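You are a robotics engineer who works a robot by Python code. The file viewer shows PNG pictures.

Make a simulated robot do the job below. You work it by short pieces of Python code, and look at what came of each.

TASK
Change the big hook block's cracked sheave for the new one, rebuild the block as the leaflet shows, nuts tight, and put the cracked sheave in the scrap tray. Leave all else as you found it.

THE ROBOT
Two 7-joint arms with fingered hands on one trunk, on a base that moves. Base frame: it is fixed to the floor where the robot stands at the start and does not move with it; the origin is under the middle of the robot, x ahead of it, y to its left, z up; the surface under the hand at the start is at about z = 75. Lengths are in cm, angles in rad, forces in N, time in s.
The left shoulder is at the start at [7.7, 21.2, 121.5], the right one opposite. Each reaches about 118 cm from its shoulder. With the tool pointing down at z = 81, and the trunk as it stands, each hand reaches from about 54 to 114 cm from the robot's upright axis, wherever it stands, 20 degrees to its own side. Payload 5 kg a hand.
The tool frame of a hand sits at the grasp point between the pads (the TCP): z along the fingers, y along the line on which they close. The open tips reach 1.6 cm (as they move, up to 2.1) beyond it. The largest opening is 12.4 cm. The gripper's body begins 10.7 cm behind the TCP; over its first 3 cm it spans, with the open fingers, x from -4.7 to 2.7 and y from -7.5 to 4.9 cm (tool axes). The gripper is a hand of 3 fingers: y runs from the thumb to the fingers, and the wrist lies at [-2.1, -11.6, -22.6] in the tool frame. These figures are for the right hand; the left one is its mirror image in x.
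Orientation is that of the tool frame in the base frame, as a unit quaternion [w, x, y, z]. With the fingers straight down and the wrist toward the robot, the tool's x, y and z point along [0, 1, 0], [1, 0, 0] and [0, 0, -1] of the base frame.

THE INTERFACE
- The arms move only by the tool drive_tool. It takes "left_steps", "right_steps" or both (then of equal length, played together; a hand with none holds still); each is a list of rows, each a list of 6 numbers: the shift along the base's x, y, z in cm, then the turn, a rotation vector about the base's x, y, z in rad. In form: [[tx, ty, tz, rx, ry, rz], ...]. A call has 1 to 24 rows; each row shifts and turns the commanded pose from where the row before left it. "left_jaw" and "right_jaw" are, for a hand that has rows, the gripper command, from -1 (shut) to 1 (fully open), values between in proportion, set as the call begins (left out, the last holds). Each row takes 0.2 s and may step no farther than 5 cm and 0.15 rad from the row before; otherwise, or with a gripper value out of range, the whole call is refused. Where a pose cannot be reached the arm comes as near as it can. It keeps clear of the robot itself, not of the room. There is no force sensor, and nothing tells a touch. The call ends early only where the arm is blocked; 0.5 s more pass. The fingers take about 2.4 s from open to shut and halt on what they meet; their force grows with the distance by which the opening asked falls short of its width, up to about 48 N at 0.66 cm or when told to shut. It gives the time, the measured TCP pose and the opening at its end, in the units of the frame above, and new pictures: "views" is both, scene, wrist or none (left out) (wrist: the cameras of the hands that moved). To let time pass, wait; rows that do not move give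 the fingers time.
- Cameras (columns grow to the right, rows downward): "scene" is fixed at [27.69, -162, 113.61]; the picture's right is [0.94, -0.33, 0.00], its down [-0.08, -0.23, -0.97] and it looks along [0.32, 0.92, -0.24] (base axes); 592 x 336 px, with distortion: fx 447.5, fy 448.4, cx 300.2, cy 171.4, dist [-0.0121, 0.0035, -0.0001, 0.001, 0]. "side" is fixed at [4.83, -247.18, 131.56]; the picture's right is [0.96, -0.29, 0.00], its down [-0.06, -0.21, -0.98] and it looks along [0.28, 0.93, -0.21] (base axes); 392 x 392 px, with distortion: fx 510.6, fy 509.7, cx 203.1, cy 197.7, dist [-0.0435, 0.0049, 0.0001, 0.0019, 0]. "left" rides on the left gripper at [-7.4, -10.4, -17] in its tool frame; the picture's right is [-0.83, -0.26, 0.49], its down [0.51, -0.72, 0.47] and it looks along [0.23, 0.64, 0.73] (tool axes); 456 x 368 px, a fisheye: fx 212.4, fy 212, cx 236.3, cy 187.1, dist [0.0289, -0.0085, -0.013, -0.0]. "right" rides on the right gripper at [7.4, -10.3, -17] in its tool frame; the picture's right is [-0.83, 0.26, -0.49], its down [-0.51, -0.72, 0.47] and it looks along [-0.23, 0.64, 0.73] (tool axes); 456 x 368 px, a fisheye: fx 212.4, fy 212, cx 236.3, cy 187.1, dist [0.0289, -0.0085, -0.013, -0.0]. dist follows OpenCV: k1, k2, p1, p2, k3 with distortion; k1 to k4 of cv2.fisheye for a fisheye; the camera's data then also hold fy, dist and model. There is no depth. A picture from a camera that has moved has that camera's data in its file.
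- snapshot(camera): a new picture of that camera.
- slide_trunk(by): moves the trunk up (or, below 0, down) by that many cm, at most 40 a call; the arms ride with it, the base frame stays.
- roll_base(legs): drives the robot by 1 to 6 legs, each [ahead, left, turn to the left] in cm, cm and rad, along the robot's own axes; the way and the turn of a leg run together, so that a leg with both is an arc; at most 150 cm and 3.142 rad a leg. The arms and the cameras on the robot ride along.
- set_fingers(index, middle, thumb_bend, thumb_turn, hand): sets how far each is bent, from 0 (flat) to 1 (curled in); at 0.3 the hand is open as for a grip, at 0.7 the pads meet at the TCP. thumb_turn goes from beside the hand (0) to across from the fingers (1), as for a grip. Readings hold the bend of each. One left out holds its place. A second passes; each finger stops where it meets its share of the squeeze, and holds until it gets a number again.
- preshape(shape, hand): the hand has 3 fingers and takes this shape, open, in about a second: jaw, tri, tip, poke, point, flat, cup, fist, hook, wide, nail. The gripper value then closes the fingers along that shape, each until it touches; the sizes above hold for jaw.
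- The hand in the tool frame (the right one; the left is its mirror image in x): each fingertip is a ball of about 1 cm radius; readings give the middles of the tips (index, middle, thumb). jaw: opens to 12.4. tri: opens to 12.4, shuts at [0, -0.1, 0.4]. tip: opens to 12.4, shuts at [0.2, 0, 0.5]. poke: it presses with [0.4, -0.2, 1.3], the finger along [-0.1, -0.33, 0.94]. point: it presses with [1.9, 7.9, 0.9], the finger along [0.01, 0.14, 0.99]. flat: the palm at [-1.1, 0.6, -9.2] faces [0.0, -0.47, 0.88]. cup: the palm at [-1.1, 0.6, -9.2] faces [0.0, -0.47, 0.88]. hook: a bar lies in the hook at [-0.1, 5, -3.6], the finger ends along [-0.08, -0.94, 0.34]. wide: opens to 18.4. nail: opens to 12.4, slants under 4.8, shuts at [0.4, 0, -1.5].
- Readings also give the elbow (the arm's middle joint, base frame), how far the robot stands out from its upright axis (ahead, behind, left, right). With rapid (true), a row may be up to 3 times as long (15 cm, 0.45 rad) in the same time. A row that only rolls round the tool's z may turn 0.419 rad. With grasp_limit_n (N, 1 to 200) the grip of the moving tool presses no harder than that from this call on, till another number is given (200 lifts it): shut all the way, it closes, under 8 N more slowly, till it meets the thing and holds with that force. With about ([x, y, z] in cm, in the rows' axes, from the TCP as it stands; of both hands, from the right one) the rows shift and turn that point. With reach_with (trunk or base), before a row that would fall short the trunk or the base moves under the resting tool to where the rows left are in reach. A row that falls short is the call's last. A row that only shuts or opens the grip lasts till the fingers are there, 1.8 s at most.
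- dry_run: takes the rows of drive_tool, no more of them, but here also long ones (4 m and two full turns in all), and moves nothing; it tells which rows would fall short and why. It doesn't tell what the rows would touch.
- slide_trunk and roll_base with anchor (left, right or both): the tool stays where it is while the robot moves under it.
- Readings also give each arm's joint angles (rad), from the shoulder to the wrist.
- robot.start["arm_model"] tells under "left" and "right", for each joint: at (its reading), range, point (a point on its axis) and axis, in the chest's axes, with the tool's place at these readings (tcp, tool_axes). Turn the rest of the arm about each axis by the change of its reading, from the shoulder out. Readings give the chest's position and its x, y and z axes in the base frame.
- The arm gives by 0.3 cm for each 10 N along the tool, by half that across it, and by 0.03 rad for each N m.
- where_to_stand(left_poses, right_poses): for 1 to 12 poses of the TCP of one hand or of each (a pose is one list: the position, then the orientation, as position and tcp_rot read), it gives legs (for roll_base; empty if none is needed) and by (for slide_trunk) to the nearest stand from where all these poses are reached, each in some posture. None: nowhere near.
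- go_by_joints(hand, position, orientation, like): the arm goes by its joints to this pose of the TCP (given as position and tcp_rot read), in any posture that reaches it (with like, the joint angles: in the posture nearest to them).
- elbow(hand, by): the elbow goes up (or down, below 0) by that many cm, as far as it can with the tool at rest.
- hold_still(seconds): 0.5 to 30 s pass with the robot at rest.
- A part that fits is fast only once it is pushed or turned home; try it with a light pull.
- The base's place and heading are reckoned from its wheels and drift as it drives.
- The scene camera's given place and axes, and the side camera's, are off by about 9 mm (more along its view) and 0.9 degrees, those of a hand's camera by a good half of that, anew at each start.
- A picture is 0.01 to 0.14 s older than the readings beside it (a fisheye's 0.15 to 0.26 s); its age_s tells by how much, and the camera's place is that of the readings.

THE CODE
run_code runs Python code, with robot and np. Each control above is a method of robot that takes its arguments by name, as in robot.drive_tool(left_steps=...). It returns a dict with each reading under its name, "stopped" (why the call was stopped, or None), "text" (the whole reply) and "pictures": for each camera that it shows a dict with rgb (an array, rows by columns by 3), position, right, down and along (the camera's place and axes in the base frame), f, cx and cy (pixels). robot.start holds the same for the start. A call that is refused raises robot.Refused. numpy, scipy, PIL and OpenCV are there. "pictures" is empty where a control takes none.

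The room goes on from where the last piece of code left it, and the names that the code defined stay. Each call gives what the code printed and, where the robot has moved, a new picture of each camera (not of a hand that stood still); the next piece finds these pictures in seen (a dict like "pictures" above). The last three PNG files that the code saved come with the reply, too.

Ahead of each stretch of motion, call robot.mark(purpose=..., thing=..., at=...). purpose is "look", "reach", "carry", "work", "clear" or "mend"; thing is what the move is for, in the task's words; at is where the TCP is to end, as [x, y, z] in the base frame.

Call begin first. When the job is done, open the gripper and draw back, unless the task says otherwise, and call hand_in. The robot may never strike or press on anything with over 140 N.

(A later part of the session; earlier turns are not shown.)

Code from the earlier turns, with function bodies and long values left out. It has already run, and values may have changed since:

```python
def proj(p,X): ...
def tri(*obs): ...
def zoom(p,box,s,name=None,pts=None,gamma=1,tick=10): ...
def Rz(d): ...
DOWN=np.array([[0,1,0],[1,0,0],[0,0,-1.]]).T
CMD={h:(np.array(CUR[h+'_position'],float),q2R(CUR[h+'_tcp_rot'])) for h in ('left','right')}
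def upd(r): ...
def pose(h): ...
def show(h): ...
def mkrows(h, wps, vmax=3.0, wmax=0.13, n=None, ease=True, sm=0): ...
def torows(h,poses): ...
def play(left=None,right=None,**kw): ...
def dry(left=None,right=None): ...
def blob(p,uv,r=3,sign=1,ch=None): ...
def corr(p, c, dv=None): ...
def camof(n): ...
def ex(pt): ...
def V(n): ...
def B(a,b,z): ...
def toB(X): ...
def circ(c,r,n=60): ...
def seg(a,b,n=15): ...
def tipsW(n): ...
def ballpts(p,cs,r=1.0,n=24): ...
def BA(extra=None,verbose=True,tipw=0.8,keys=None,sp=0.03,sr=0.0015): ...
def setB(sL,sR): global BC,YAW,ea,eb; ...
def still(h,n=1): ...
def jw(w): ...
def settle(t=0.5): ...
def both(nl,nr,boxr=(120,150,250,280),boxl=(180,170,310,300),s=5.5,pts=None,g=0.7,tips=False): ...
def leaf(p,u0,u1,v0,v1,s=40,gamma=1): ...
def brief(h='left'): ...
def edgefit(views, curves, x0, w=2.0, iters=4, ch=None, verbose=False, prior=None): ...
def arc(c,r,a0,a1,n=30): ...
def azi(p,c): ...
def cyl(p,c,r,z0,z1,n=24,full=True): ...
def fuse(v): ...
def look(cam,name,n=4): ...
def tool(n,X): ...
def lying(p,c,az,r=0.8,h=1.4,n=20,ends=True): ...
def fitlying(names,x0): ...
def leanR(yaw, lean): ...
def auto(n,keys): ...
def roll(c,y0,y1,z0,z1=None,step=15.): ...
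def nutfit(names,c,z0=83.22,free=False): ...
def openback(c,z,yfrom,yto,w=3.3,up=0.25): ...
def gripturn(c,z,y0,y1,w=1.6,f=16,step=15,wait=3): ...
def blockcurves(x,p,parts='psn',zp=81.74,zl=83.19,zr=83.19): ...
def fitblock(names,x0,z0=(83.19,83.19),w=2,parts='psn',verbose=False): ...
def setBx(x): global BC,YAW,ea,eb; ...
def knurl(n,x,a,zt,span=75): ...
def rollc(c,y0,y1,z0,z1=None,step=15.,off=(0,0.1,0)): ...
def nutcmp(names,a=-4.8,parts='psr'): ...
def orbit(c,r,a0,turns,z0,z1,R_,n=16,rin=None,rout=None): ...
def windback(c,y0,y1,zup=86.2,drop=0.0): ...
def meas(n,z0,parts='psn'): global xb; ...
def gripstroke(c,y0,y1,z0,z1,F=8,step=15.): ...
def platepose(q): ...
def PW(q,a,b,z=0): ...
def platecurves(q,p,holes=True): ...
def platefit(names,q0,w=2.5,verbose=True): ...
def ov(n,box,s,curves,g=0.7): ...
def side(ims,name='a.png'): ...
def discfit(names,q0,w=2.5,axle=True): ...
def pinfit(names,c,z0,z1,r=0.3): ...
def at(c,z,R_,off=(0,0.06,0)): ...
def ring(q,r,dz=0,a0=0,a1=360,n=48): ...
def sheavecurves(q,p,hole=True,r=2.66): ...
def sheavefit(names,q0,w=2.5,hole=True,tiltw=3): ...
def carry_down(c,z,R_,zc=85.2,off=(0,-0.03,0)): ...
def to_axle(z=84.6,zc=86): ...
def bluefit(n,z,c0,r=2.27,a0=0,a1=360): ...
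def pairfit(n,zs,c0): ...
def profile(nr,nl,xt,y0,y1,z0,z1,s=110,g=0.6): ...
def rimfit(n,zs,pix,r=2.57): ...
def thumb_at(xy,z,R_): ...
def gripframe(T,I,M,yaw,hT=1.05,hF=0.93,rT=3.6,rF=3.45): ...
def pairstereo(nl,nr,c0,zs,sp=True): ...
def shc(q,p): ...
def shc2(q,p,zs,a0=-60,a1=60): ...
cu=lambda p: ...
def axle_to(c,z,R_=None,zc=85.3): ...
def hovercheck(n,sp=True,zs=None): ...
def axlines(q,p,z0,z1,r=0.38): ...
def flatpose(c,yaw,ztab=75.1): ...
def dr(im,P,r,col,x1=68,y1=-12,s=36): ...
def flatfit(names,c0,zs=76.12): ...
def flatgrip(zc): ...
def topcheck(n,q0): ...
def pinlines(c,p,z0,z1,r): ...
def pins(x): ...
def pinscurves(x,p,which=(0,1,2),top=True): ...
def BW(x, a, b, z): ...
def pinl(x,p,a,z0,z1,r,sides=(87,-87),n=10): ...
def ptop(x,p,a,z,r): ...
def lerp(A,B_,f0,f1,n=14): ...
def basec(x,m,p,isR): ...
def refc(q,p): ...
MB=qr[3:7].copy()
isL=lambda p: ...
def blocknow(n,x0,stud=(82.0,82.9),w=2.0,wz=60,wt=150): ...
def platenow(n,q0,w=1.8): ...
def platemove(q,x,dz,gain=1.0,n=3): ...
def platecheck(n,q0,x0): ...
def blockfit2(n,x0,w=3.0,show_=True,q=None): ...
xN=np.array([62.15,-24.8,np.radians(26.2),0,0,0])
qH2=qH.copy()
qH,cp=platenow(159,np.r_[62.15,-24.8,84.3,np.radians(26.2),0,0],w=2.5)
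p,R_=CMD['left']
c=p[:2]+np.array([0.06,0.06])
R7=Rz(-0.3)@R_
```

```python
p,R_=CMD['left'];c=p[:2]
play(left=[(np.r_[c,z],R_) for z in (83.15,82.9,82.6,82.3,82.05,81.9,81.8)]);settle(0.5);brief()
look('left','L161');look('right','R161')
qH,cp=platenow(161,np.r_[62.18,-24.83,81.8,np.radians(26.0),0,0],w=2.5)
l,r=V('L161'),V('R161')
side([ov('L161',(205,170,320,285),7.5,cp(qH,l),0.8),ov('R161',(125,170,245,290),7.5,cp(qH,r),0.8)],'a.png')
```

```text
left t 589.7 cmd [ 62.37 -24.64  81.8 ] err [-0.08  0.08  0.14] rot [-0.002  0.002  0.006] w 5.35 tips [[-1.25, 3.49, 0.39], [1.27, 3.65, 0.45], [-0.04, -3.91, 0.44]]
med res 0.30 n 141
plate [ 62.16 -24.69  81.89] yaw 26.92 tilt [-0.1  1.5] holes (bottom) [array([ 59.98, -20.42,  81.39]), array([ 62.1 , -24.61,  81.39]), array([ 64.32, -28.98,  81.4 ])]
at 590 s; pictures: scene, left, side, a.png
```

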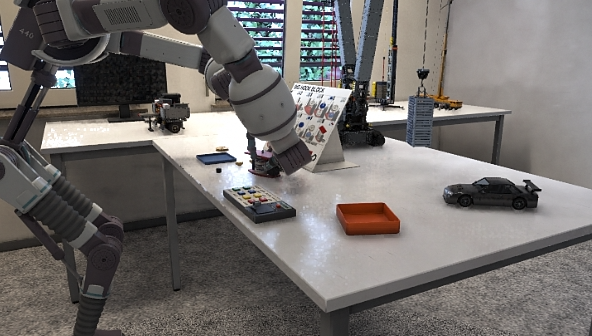

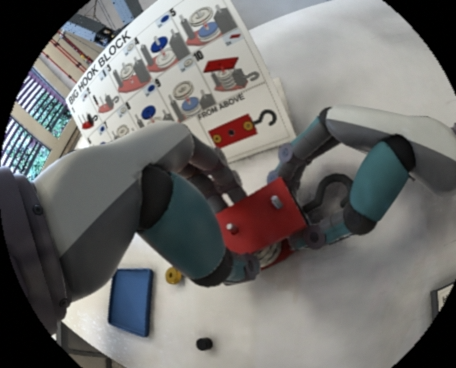

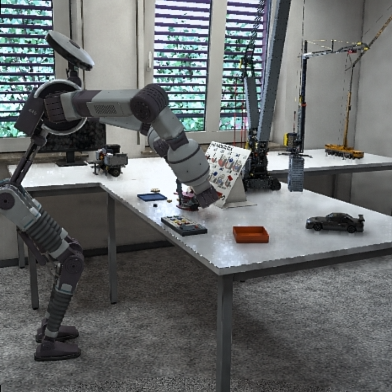

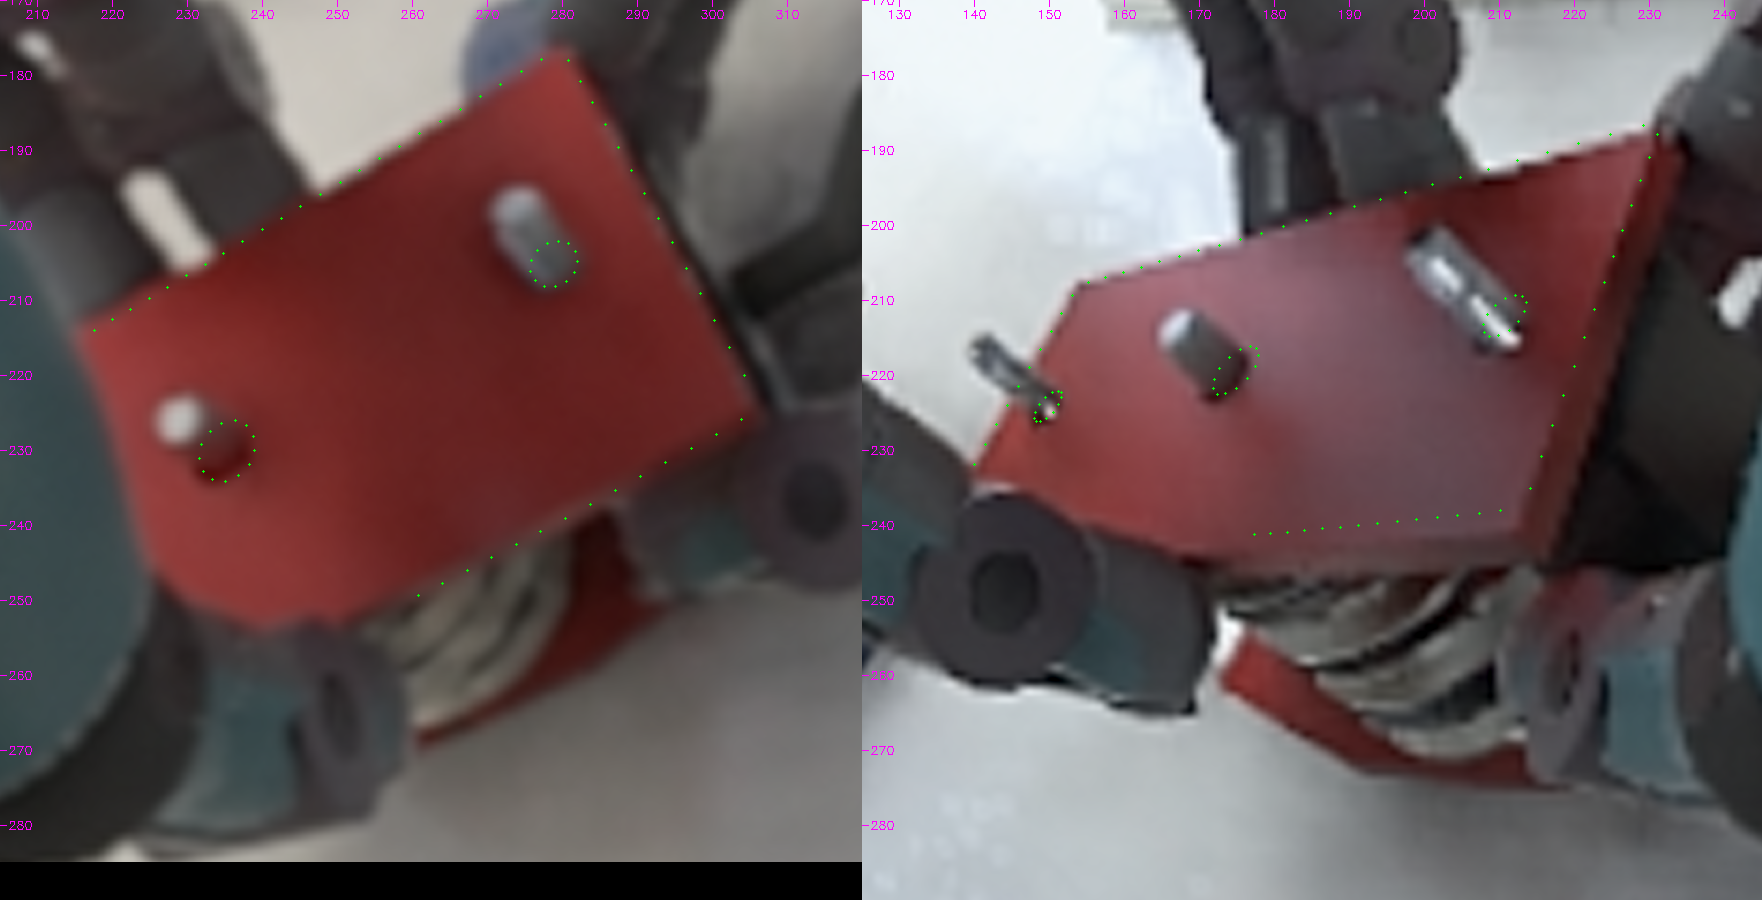

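```python
robot.mark(purpose='clear',thing='top plate',at=[62.3,-24.6,85.5])
play(left=still('left',3),left_jaw=jw(6.7));brief()
N1=np.array([62.2,-9.5]);N2=np.array([56.97,-11.1]);R55=Rz(55)@DOWN
robot.mark(purpose='reach',thing='nut',at=[62.2,-9.5,76.8])
p,R_=CMD['left']
rows=mkrows('left',[(np.r_[p[:2],84.6],R_),(np.r_[p[:2]+[0,1.5],85.6],R_),(np.r_[62.2,-17.5,85.4],Rz(38)@DOWN),(np.r_[N1+[0,-1.5],83],R55),(np.r_[N1,79.6],R55)],vmax=2.2,sm=1)
dry(left=rows)
play(left=rows[:4]);play(left=rows[4:],left_jaw=jw(3.8))
robot.mark(purpose='reach',thing='hook block',at=CMD['right'][0].round(1).tolist())
play(right=still('right',3),right_jaw=-1,grasp_limit_n=18);settle(0.5);brief();show('right')
look('left','L162');look('right','R162')
l,r=V('L162'),V('R162')
side([zoom(l,(170,150,330,310),5.5,gamma=0.8),zoom(r,(110,170,250,290),7,gamma=0.8)],'a.png')
```

```text
left t 591.3 cmd [ 62.37 -24.64  81.8 ] err [-0.08  0.08  0.11] rot [-0.003  0.003  0.005] w 6.66 tips [[-1.35, 4.31, 0.48], [1.2, 4.27, 0.51], [0.05, -4.51, 0.37]]
every row is in reach
left fingertips at the last pose, as now bent (base frame): [[65.7, -6.7, 79.1], [63.7, -5.2, 79.1], [59.6, -13.1, 79.2]]
left t 596.3 cmd [62.2 -9.5 79.6] err [-0.2   0.2  -0.16] rot [-0.005  0.006 -0.005] w 3.96 tips [[-1.2, 2.93, 0.46], [1.16, 2.73, 0.51], [-0.05, -3.04, 0.29]]
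right t 596.3 pos [ 64.49 -29.07  78.63] err [ 0.03  0.18 -0.02] rot err [ 0.002 -0.002 -0.003] w 2.54 tips [[0.92, 2.02, 0.53], [-1.6, 2.02, 0.4], [-0.02, -2.36, 0.27]] bend [0.63, 0.63, 0.61, 1.0] elbow [39.22, -57.06, 124.26] q [-0.871, 2.265, 0.346, 1.489, 0.702, 0.963, 1.819]
at 596 s; pictures: scene, right, left, side, a.png
```

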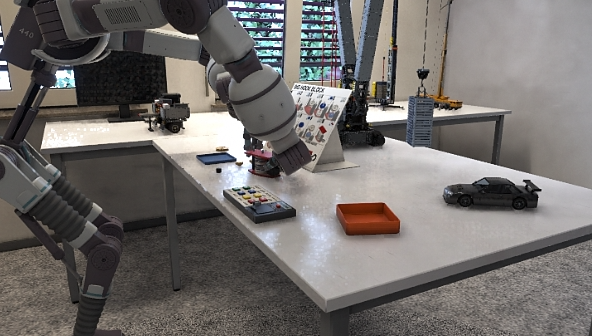

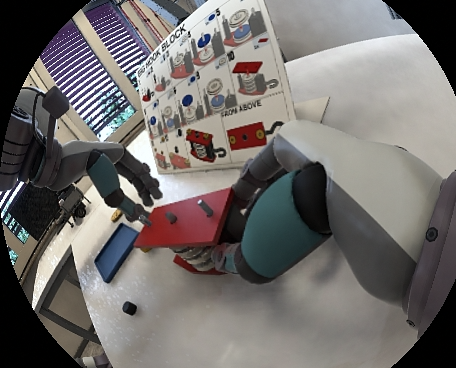

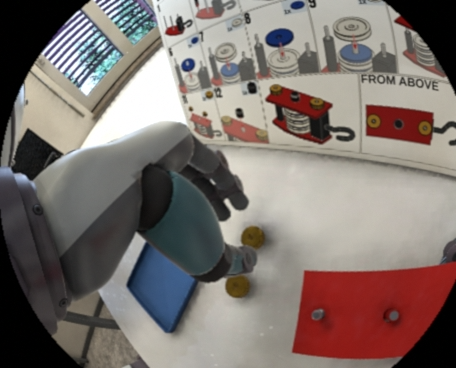

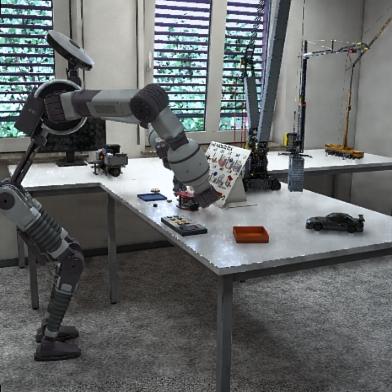

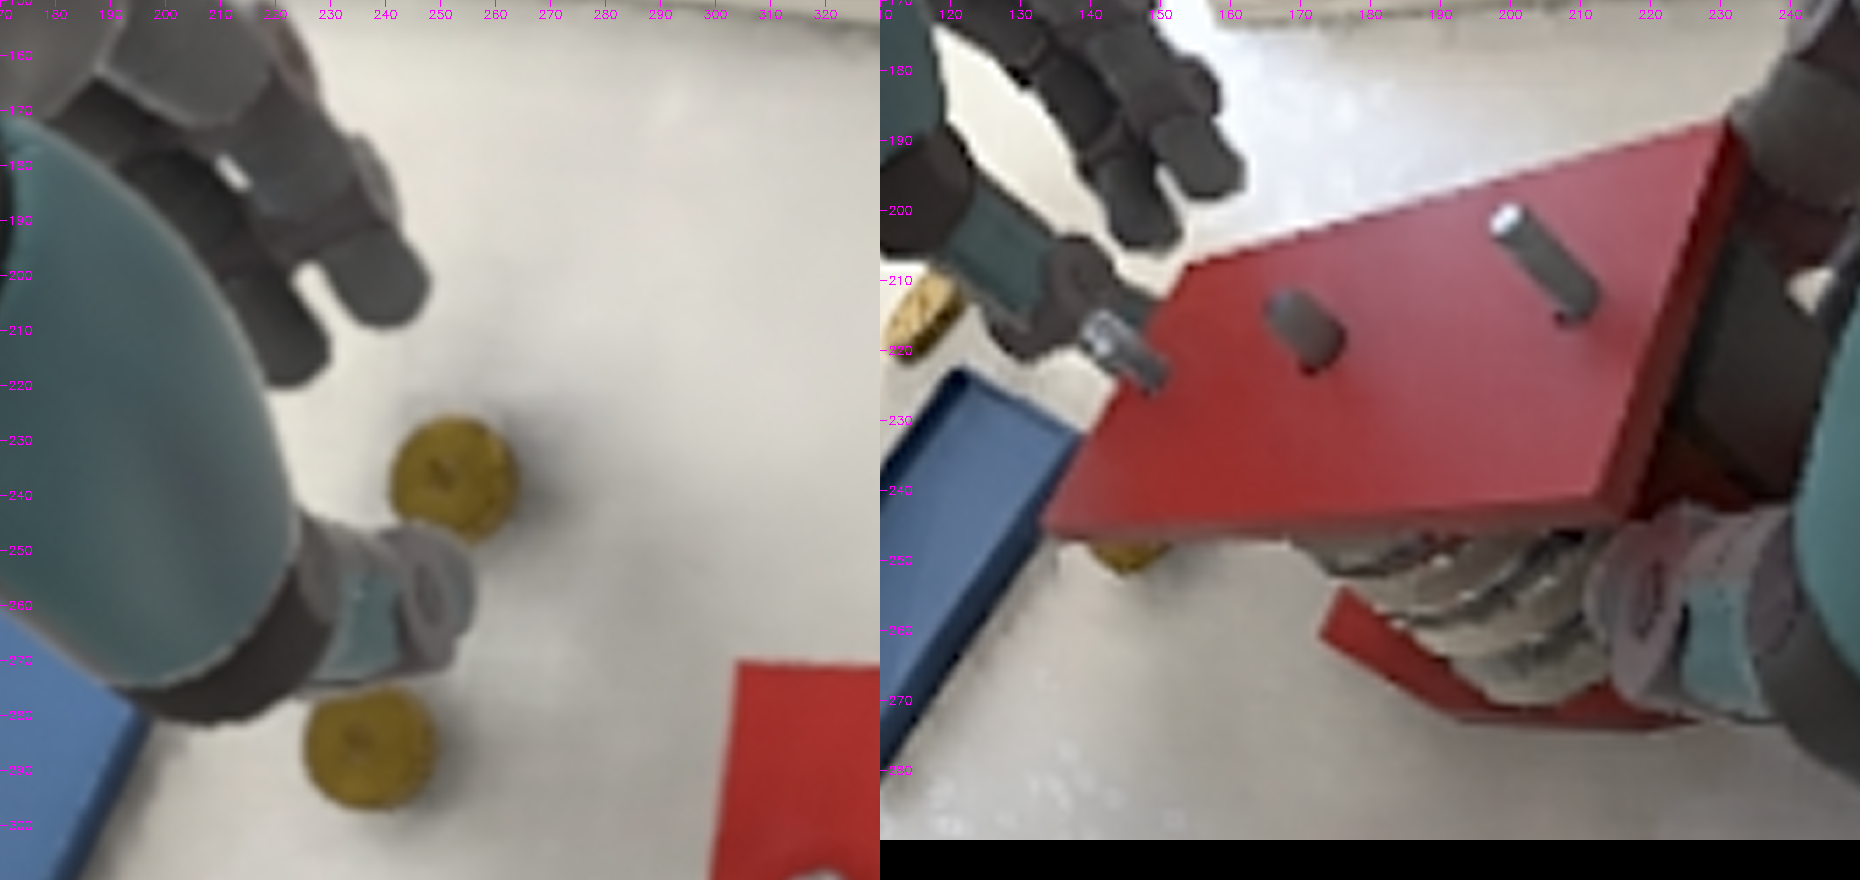

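```python
l,r=V('L162'),V('R162')
def nutc(q,p,zt): 
    a=azi(p,np.r_[q[:2],zt]);return [arc(np.r_[q[:2],zt],1.28,a+90,a+270,20),arc(np.r_[q[:2],zt-0.92],1.28,a-80,a+80,20)]
N1=edgefit([l],lambda q,p:nutc(q,p,76.55),N1,w=3,iters=6,verbose=True,ch=[0.5,0.3,-0.9]);N2=edgefit([l],lambda q,p:nutc(q,p,76.55),N2,w=3,iters=6,verbose=True,ch=[0.5,0.3,-0.9]);print(N1,N2,tool('L162',np.r_[N1,76.55]))
print('left stud',tri((l,np.array([316.5,315.])),(r,np.array([141.3,216.5]))),'axle',tri((l,np.array([394.5,316.])),(r,np.array([167.5,213.3]))))
qT=platefit(['L162','R162'],np.r_[62.15,-24.8,81.8,np.radians(26),0,0])
side([ov('L162',(210,210,456,368),4.2,nutc(N1,l,76.55)+nutc(N2,l,76.55)+platecurves(qT,l),0.8),ov('R162',(125,175,245,285),6,platecurves(qT,r),0.8)],'a.png')
side([zoom(l,(250,70,456,170),8,gamma=0.9)],'b.png')
```

```text
med res 0.28 n 33
med res 0.45 n 32
[62.07390311 -9.52283568] [ 56.89075066 -11.10391533] [-0.22 -0.13  2.9 ]
left stud (array([ 60.01, -20.38,  83.28]), [[-0.2, 0.2], [0.1, -0.1]]) axle (array([ 62.03, -24.58,  82.93]), [[0.1, -0.2], [-0.1, 0.1]])
med res 0.28 n 192
plate [ 62.04 -24.69  81.85] yaw 25.86 tilt [-0.1 -0.5] holes [array([ 59.95, -20.37,  81.85]), array([ 62.  , -24.6 ,  81.85]), array([ 64.14, -29.  ,  81.86])]
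at 596 s; pictures: a.png, b.png
```

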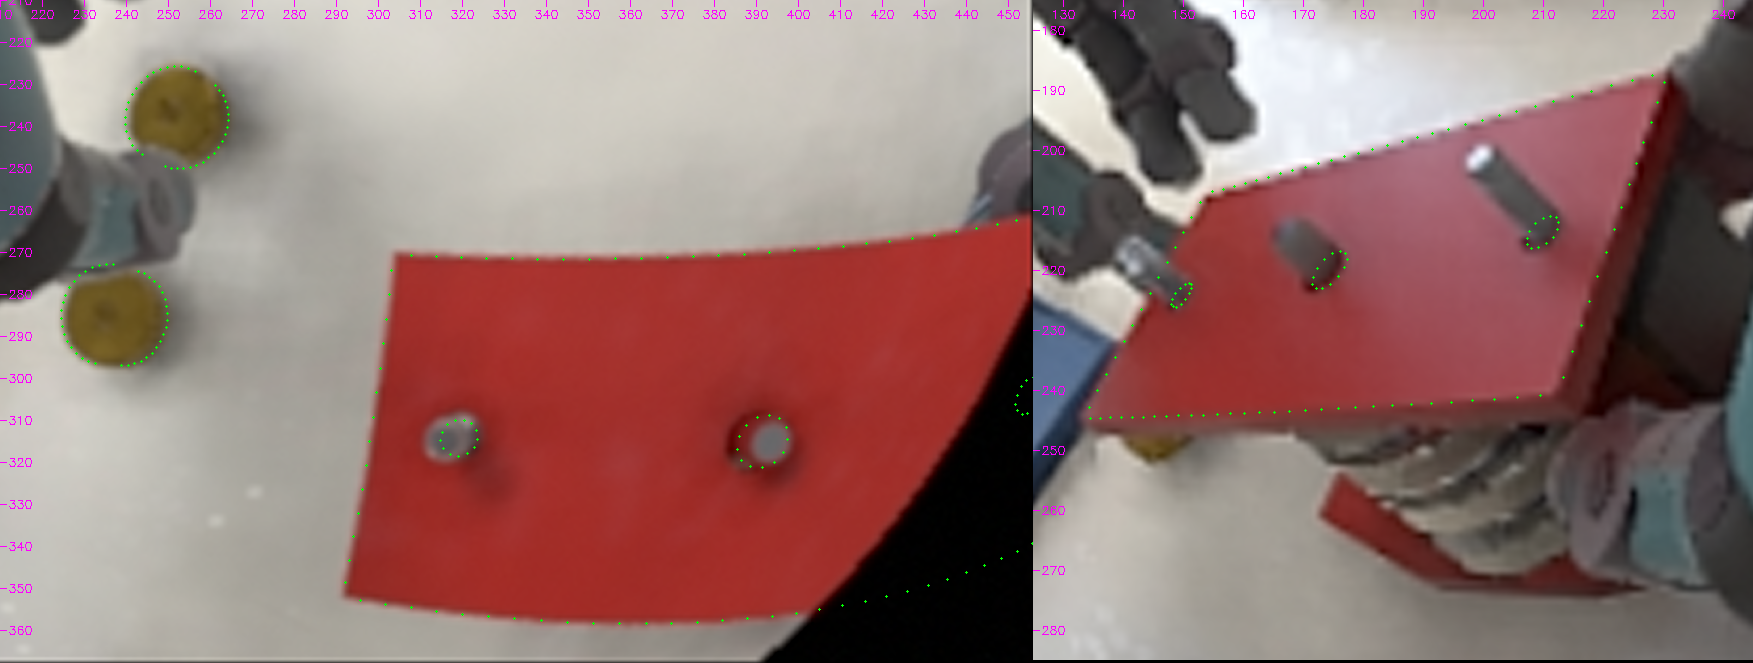

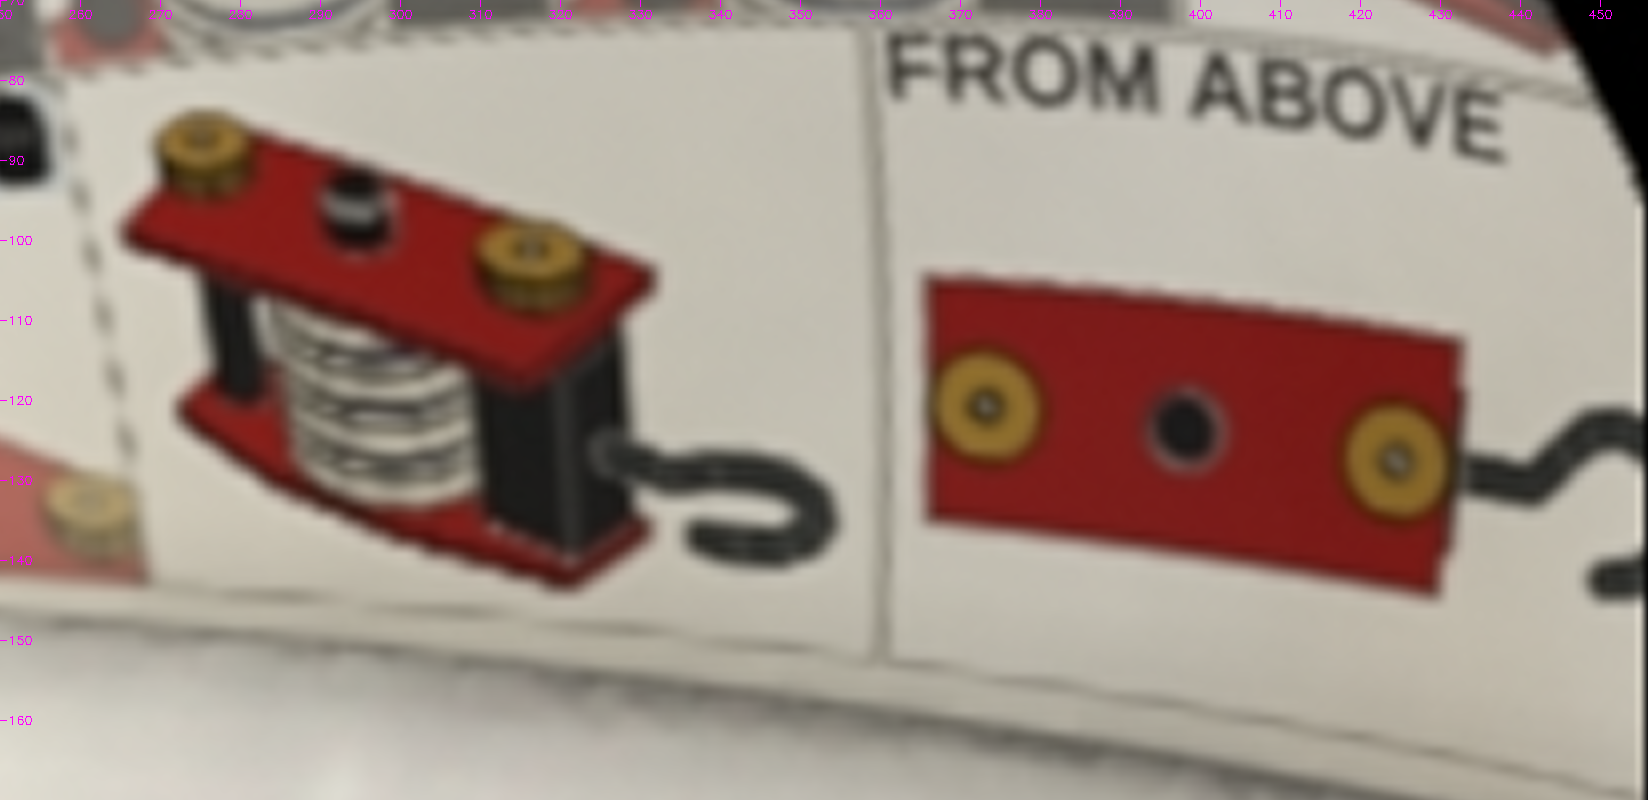

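```python
c=np.array([62.15,-9.66])
robot.mark(purpose='reach',thing='nut',at=[62.1,-9.5,76.7])
play(left=mkrows('left',[(np.r_[c,76.72],R55)],n=5),left_jaw=jw(3.6),grasp_limit_n=6);brief()
play(left=still('left',3),left_jaw=-1,grasp_limit_n=6);brief()
SL=np.array([59.99,-20.38])
robot.mark(purpose='carry',thing='nut',at=[60.0,-20.4,85.3])
t=np.r_[SL,85.35]
rows=[(np.r_[c,77.1],R55)];CMD0=CMD['left'];CMD['left']=rows[-1]
rows+=mkrows('left',[(np.r_[c,82],R55),(np.r_[c+[-0.4,-2],85.6],R55),(t+[0.3,1.5,0.6],R55),(t,R55)],vmax=2.2,sm=1);CMD['left']=CMD0
dry(left=rows)
print('cam',t+R55@np.array([-7.4,-10.4,-17]))
play(left=rows);settle(0.6);brief()
both('L163','R163',boxr=(105,175,185,255),boxl=(200,190,280,270),s=10,g=0.8)
```

```text
left t 597.7 cmd [62.15 -9.66 76.72] err [ 0.07  0.09 -0.04] rot [-0.003  0.005 -0.005] w 3.7 tips [[-1.21, 2.68, 0.5], [1.16, 2.73, 0.51], [-0.05, -2.93, 0.27]]
left t 599.6 cmd [62.15 -9.66 76.72] err [ 0.08  0.08 -0.02] rot [-0.005  0.006 -0.005] w 1.75 tips [[-1.31, 1.75, 0.45], [1.2, 1.68, 0.51], [0.01, -2.12, 0.47]]
every row is in reach
left fingertips at the last pose, as now bent (base frame): [[62.1, -19.6, 84.8], [60.0, -18.3, 84.8], [58.8, -22.1, 84.9]]
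cam [ 60.08653019 -33.14364689 102.35      ]
left t 602.9 cmd [ 59.99 -20.38  85.35] err [-0.08  0.04  0.  ] rot [-0.002  0.001 -0.005] w 1.91 tips [[-1.13, 1.76, 0.37], [1.2, 1.68, 0.51], [-0.04, -2.11, 0.3]]
at 603 s; pictures: scene, left, side, a.png
```

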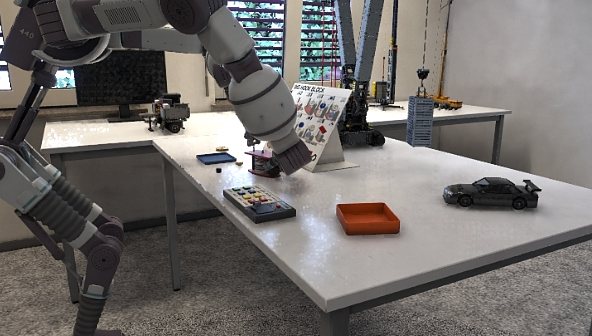

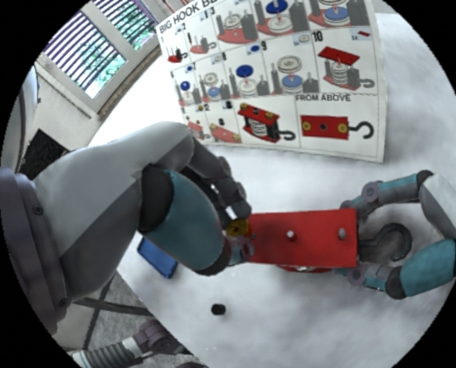

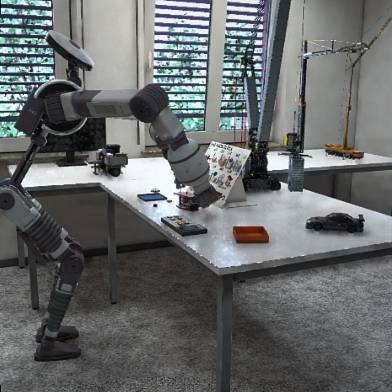

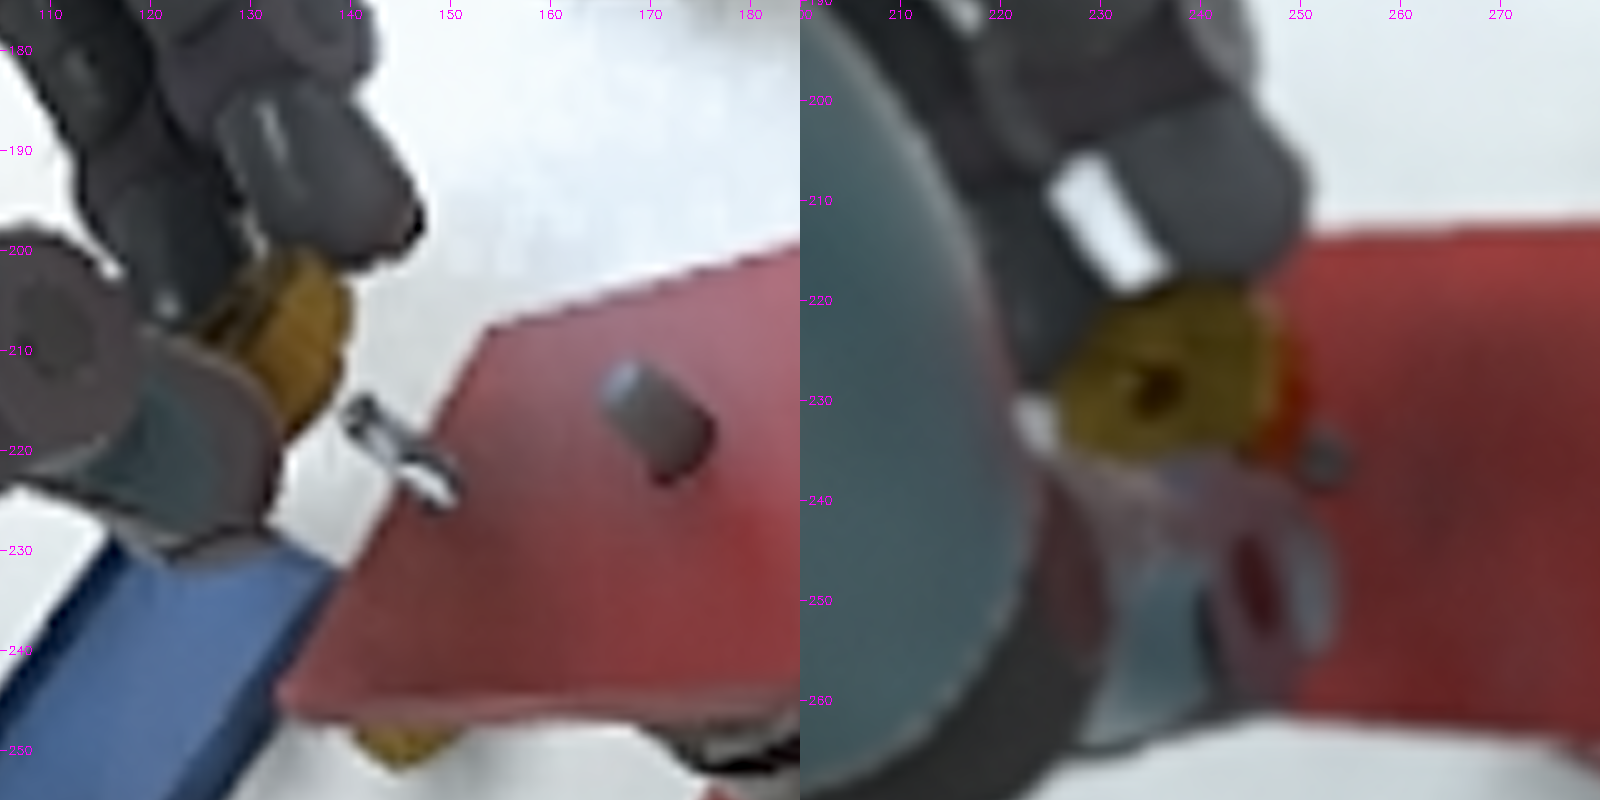

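```python
def nuthover(n,c,a_stud,zt,arcsR=((-25,80),(105,150))):
    l,r=V('L%d'%n),V('R%d'%n)
    def cu(q,p):
        Q=[q[0],q[1],q[2],0,0];a=azi(p,np.array(Q[:3]))
        if isL(p): return [ring(Q,0.27,0,n=14),ring(Q,1.28,0,a+20,a+90,12),ring(Q,1.28,0,a+150,a+185,6),ring(Q,1.28,0,a-115,a-80,6),ring(Q,1.28,-0.92,a+15,a+75,10)]
        return [ring(Q,1.28,-0.92,a+arcsR[0][0],a+arcsR[0][1],18),ring(Q,1.28,0,a+arcsR[0][0],a+arcsR[0][1],18),ring(Q,1.28,0,a+arcsR[1][0],a+arcsR[1][1],8)]
    q=edgefit([l,r],cu,[c[0],c[1],zt],w=2.5,iters=6,verbose=True);print('nut',q.round(2),'tool',tool('L%d'%n,q))
    qp=platefit(['L%d'%n,'R%d'%n],qT)
    s0=PW(qp,a_stud,0)
    def sc(s,p):
        if isL(p): a=azi(p,np.r_[s[:2],qp[2]]);return [arc(np.r_[s[:2],qp[2]],0.27,a-90,a+90,10)]
        a=azi(p,np.r_[s[:2],83.3]);return pinlines(s,p,qp[2]+0.2,qp[2]+1.2,0.25)+[arc(np.r_[s[:2],qp[2]+1.47],0.23,a+125,a+235,6)]
    s=edgefit([l,r],sc,s0[:2],w=1.8,iters=5,verbose=True);print('stud',s.round(2),'from plate',s0.round(2),'err',(s-q[:2]).round(2))
    pl=proj(l,q);pr_=proj(r,q)
    side([ov('L%d'%n,(int(pl[0])-25,int(pl[1])-25,int(pl[0])+35,int(pl[1])+35),13,cu(q,l)+sc(s,l),0.7),ov('R%d'%n,(int(pr_[0])-25,int(pr_[1])-25,int(pr_[0])+40,int(pr_[1])+35),13,cu(q,r)+sc(s,r),0.7)],'a.png')
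    return q,s,qp
qn,s,qp=nuthover(163,SL,-4.8,85.2)
```

```text
med res 0.40 n 74
nut [ 59.76 -20.46  85.27] tool [-0.01 -0.12  0.12]
med res 0.41 n 214
plate [ 62.06 -24.81  81.89] yaw 25.33 tilt [-0.5 -0.7] holes [array([ 60.  , -20.47,  81.85]), array([ 62.01, -24.72,  81.89]), array([ 64.11, -29.15,  81.94])]
med res 0.26 n 32
stud [ 59.99 -20.52] from plate [ 60.   -20.47  81.85] err [ 0.24 -0.06]
at 603 s; pictures: a.png
```

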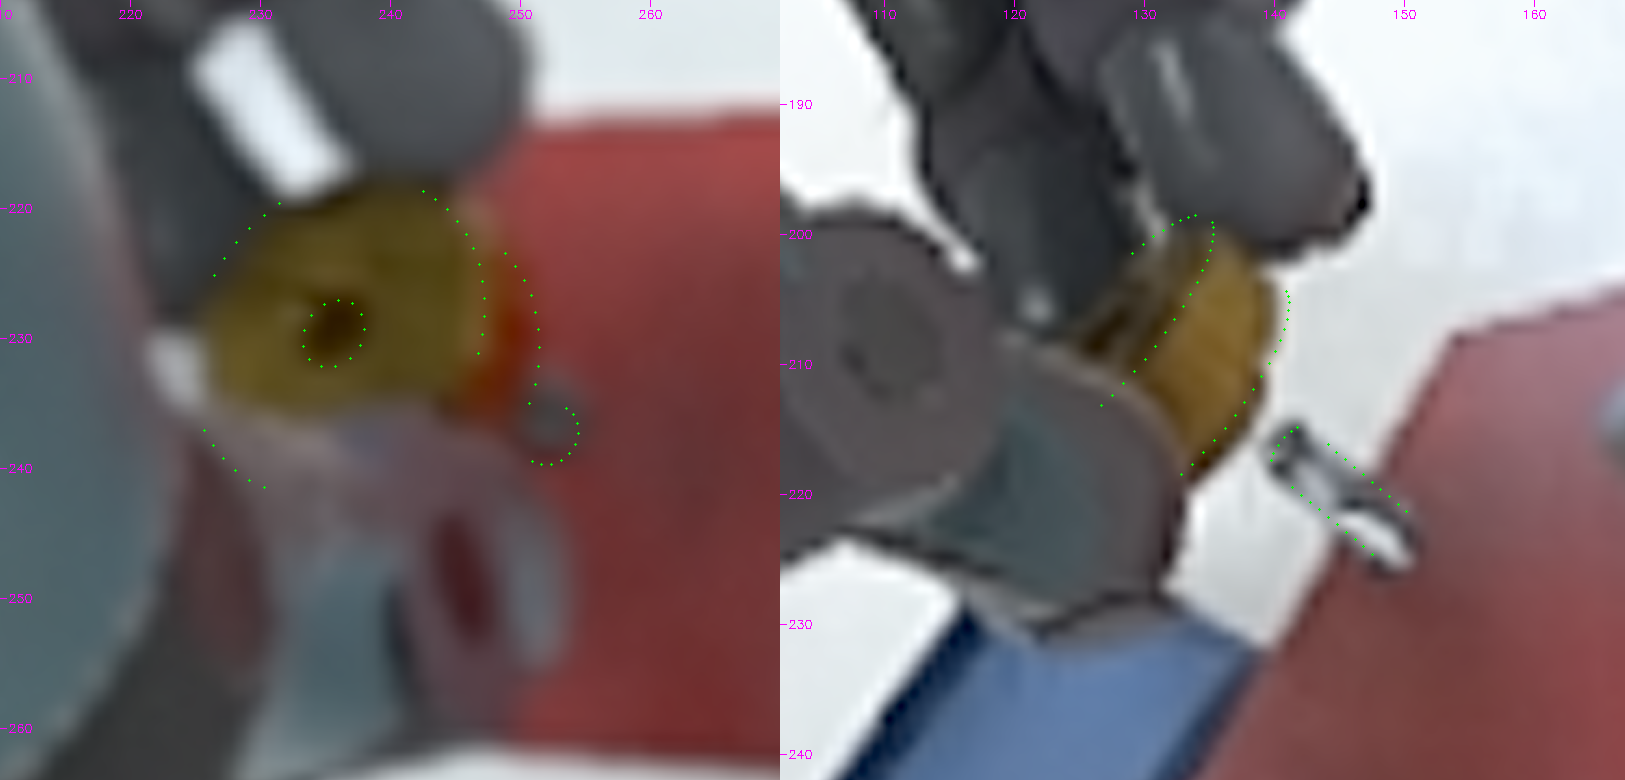

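```python
p,R_=CMD['left'];d=np.array([0.21,-0.03,-0.25])
play(left=[(p+0.6*d,R_),(p+d,R_)]);settle(0.5);brief()
look('left','L164');look('right','R164')
qn,s,qp=nuthover(164,qn[:2]+d[:2],-4.8,qn[2]+d[2])
```

```text
left t 604.2 cmd [ 60.2  -20.41  85.1 ] err [-0.05  0.05  0.02] rot [-0.002  0.001 -0.003] w 1.83 tips [[-1.19, 1.66, 0.41], [1.2, 1.68, 0.51], [0.03, -2.15, 0.35]]
med res 0.32 n 68
nut [ 60.06 -20.44  84.98] tool [ 0.02 -0.06  0.12]
med res 0.33 n 202
plate [ 62.15 -24.77  81.78] yaw 25.21 tilt [-1.6 -1.8] holes [array([ 60.1 , -20.43,  81.65]), array([ 62.1 , -24.68,  81.78]), array([ 64.19, -29.11,  81.91])]
med res 0.29 n 29
stud [ 60.01 -20.44] from plate [ 60.1  -20.43  81.65] err [-0.05 -0.01]
at 604 s; pictures: scene, side, a.png
```

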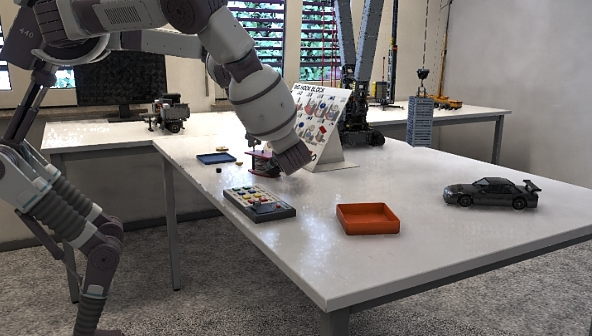

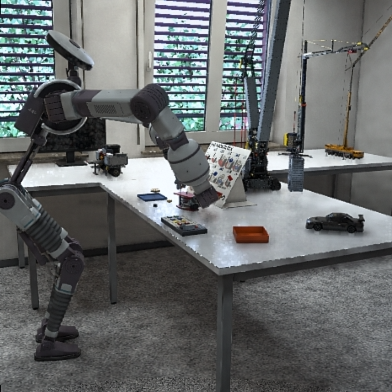

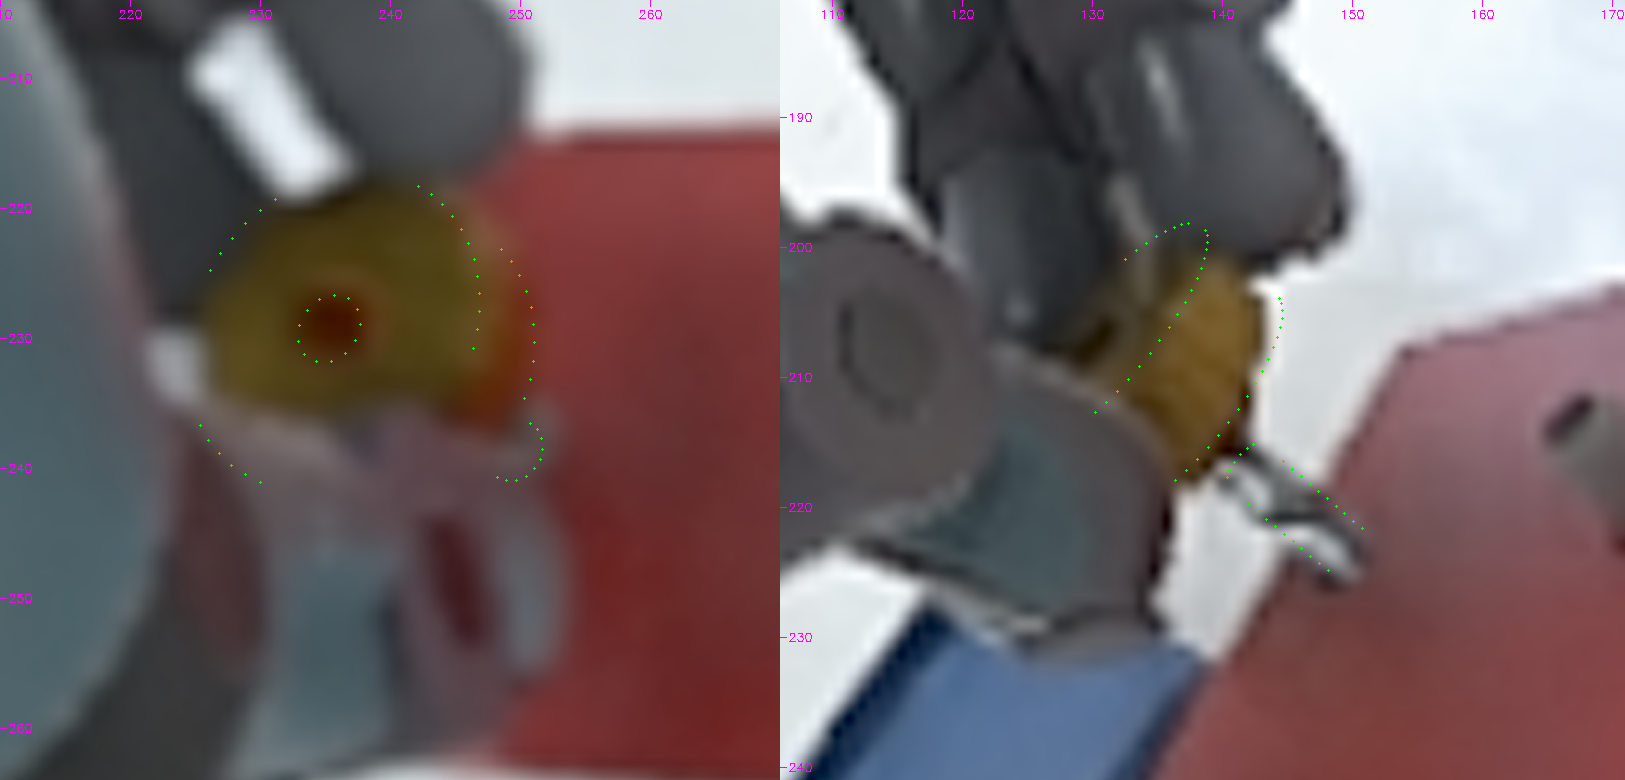

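```python
p,R_=CMD['left'];c=p[:2]+np.array([-0.04,-0.01])
play(left=[(np.r_[c,z],R_) for z in (84.95,84.8,84.65,84.5,84.3,84.1,83.9)]);settle(0.5);brief()
both('L165','R165',boxr=(110,180,190,260),boxl=(200,190,280,270),s=10,g=0.8)
```

```text
left t 606.5 cmd [ 60.16 -20.42  83.9 ] err [ 0.02 -0.07 -0.05] rot [-0.002  0.001 -0.003] w 1.83 tips [[-1.19, 1.66, 0.41], [1.2, 1.68, 0.51], [0.03, -2.15, 0.35]]
at 606 s; pictures: scene, left, side, a.png
```

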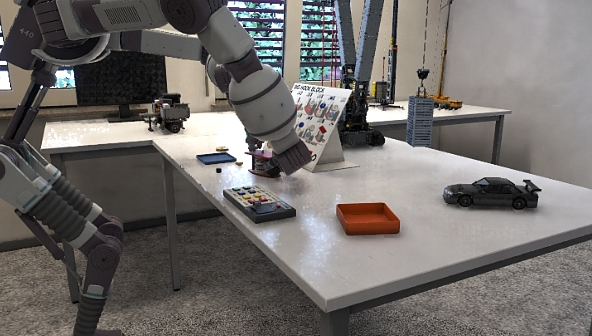

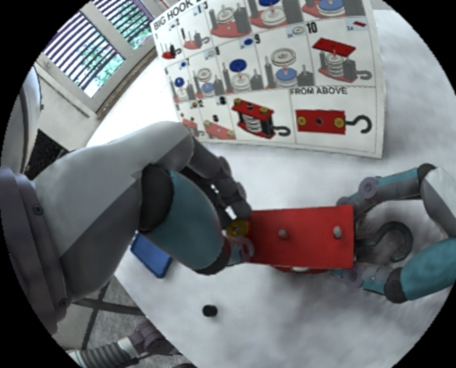

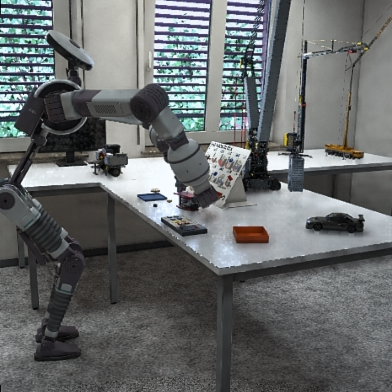

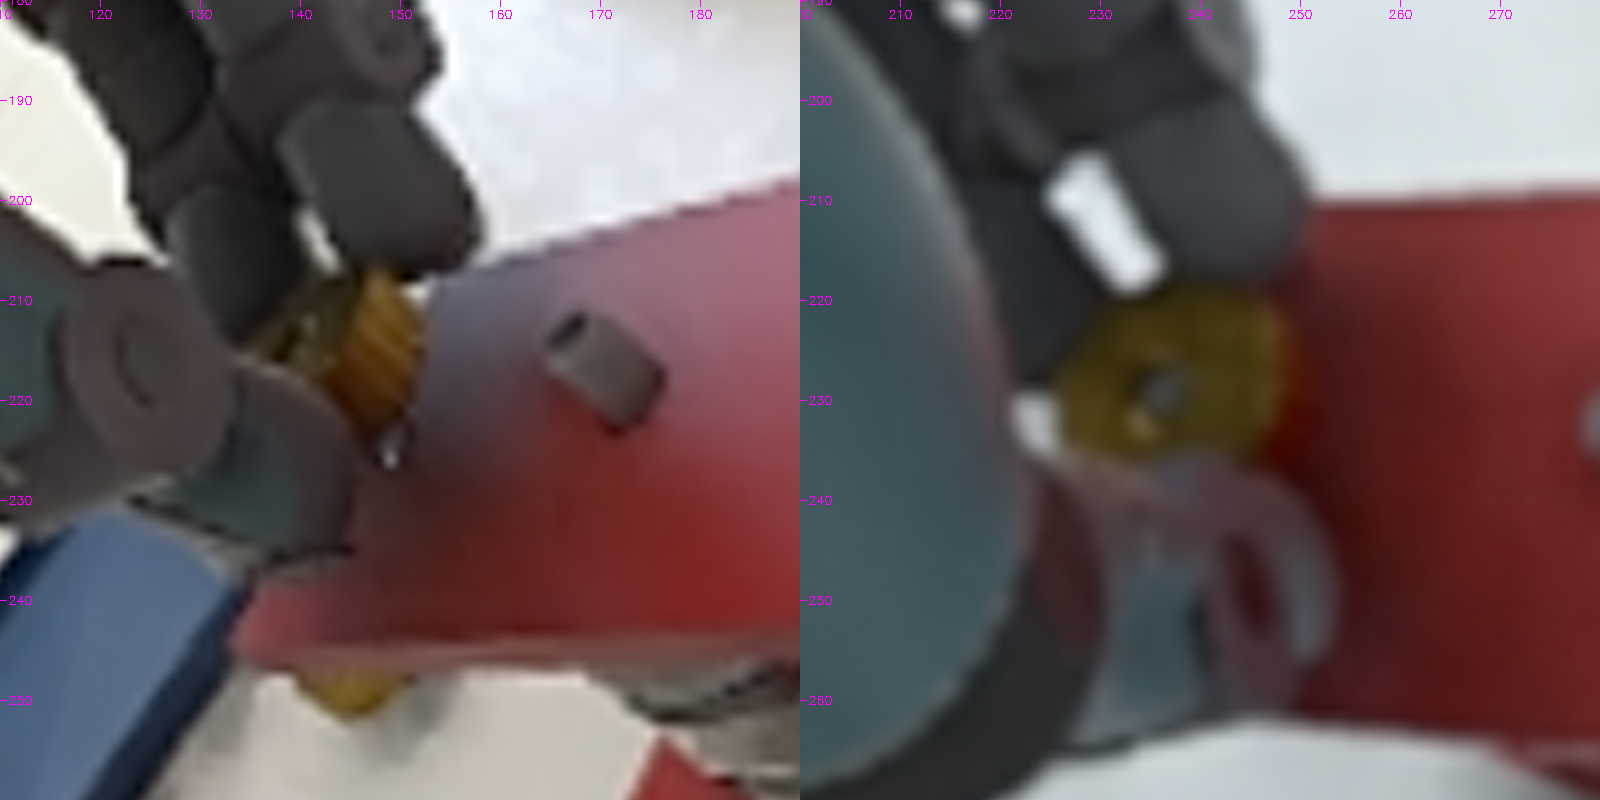

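```python
p,R_=CMD['left'];SL=np.array([60.07,-20.44])
robot.mark(purpose='work',thing='nut',at=[60.1,-20.4,83.5])
play(left=[(np.r_[p[:2],83.7],R_),(np.r_[p[:2],83.55],R_)],grasp_limit_n=8);brief()
rows=rollc(SL,55,-215,83.52,83.45,step=15,off=(0,-0.04,0))
dry(left=rows)
play(left=rows);settle(0.5);brief();show('right')
both('L166','R166',boxr=(110,180,190,260),boxl=(200,190,280,270),s=10,g=0.8)
```

```text
left t 607.1 cmd [ 60.16 -20.42  83.55] err [-0.02  0.12  0.2 ] rot [-0.002  0.001 -0.003] w 1.67 tips [[-1.23, 1.74, 0.5], [1.2, 1.68, 0.51], [0.03, -2.15, 0.35]]
every row is in reach
left fingertips at the last pose, as now bent (base frame): [[59.3, -18.4, 83.0], [57.9, -20.4, 83.0], [61.7, -21.6, 83.1]]
left t 612.2 cmd [ 60.04 -20.42  83.45] err [-0.17 -0.11  0.05] rot [-0.005  0.009 -0.001] w 1.78 tips [[-1.23, 1.74, 0.5], [1.27, 1.55, 0.52], [0.06, -2.05, 0.31]]
right t 612.2 pos [ 64.51 -29.15  78.62] err [ 0.05  0.1  -0.03] rot err [ 0.002 -0.004  0.003] w 2.54 tips [[0.92, 2.02, 0.53], [-1.61, 2.21, 0.55], [-0.02, -2.36, 0.27]] bend [0.63, 0.62, 0.61, 1.0] elbow [39.3, -56.98, 124.11] q [-0.873, 2.267, 0.346, 1.487, 0.7, 0.967, 1.82]
at 612 s; pictures: scene, left, side, a.png
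```

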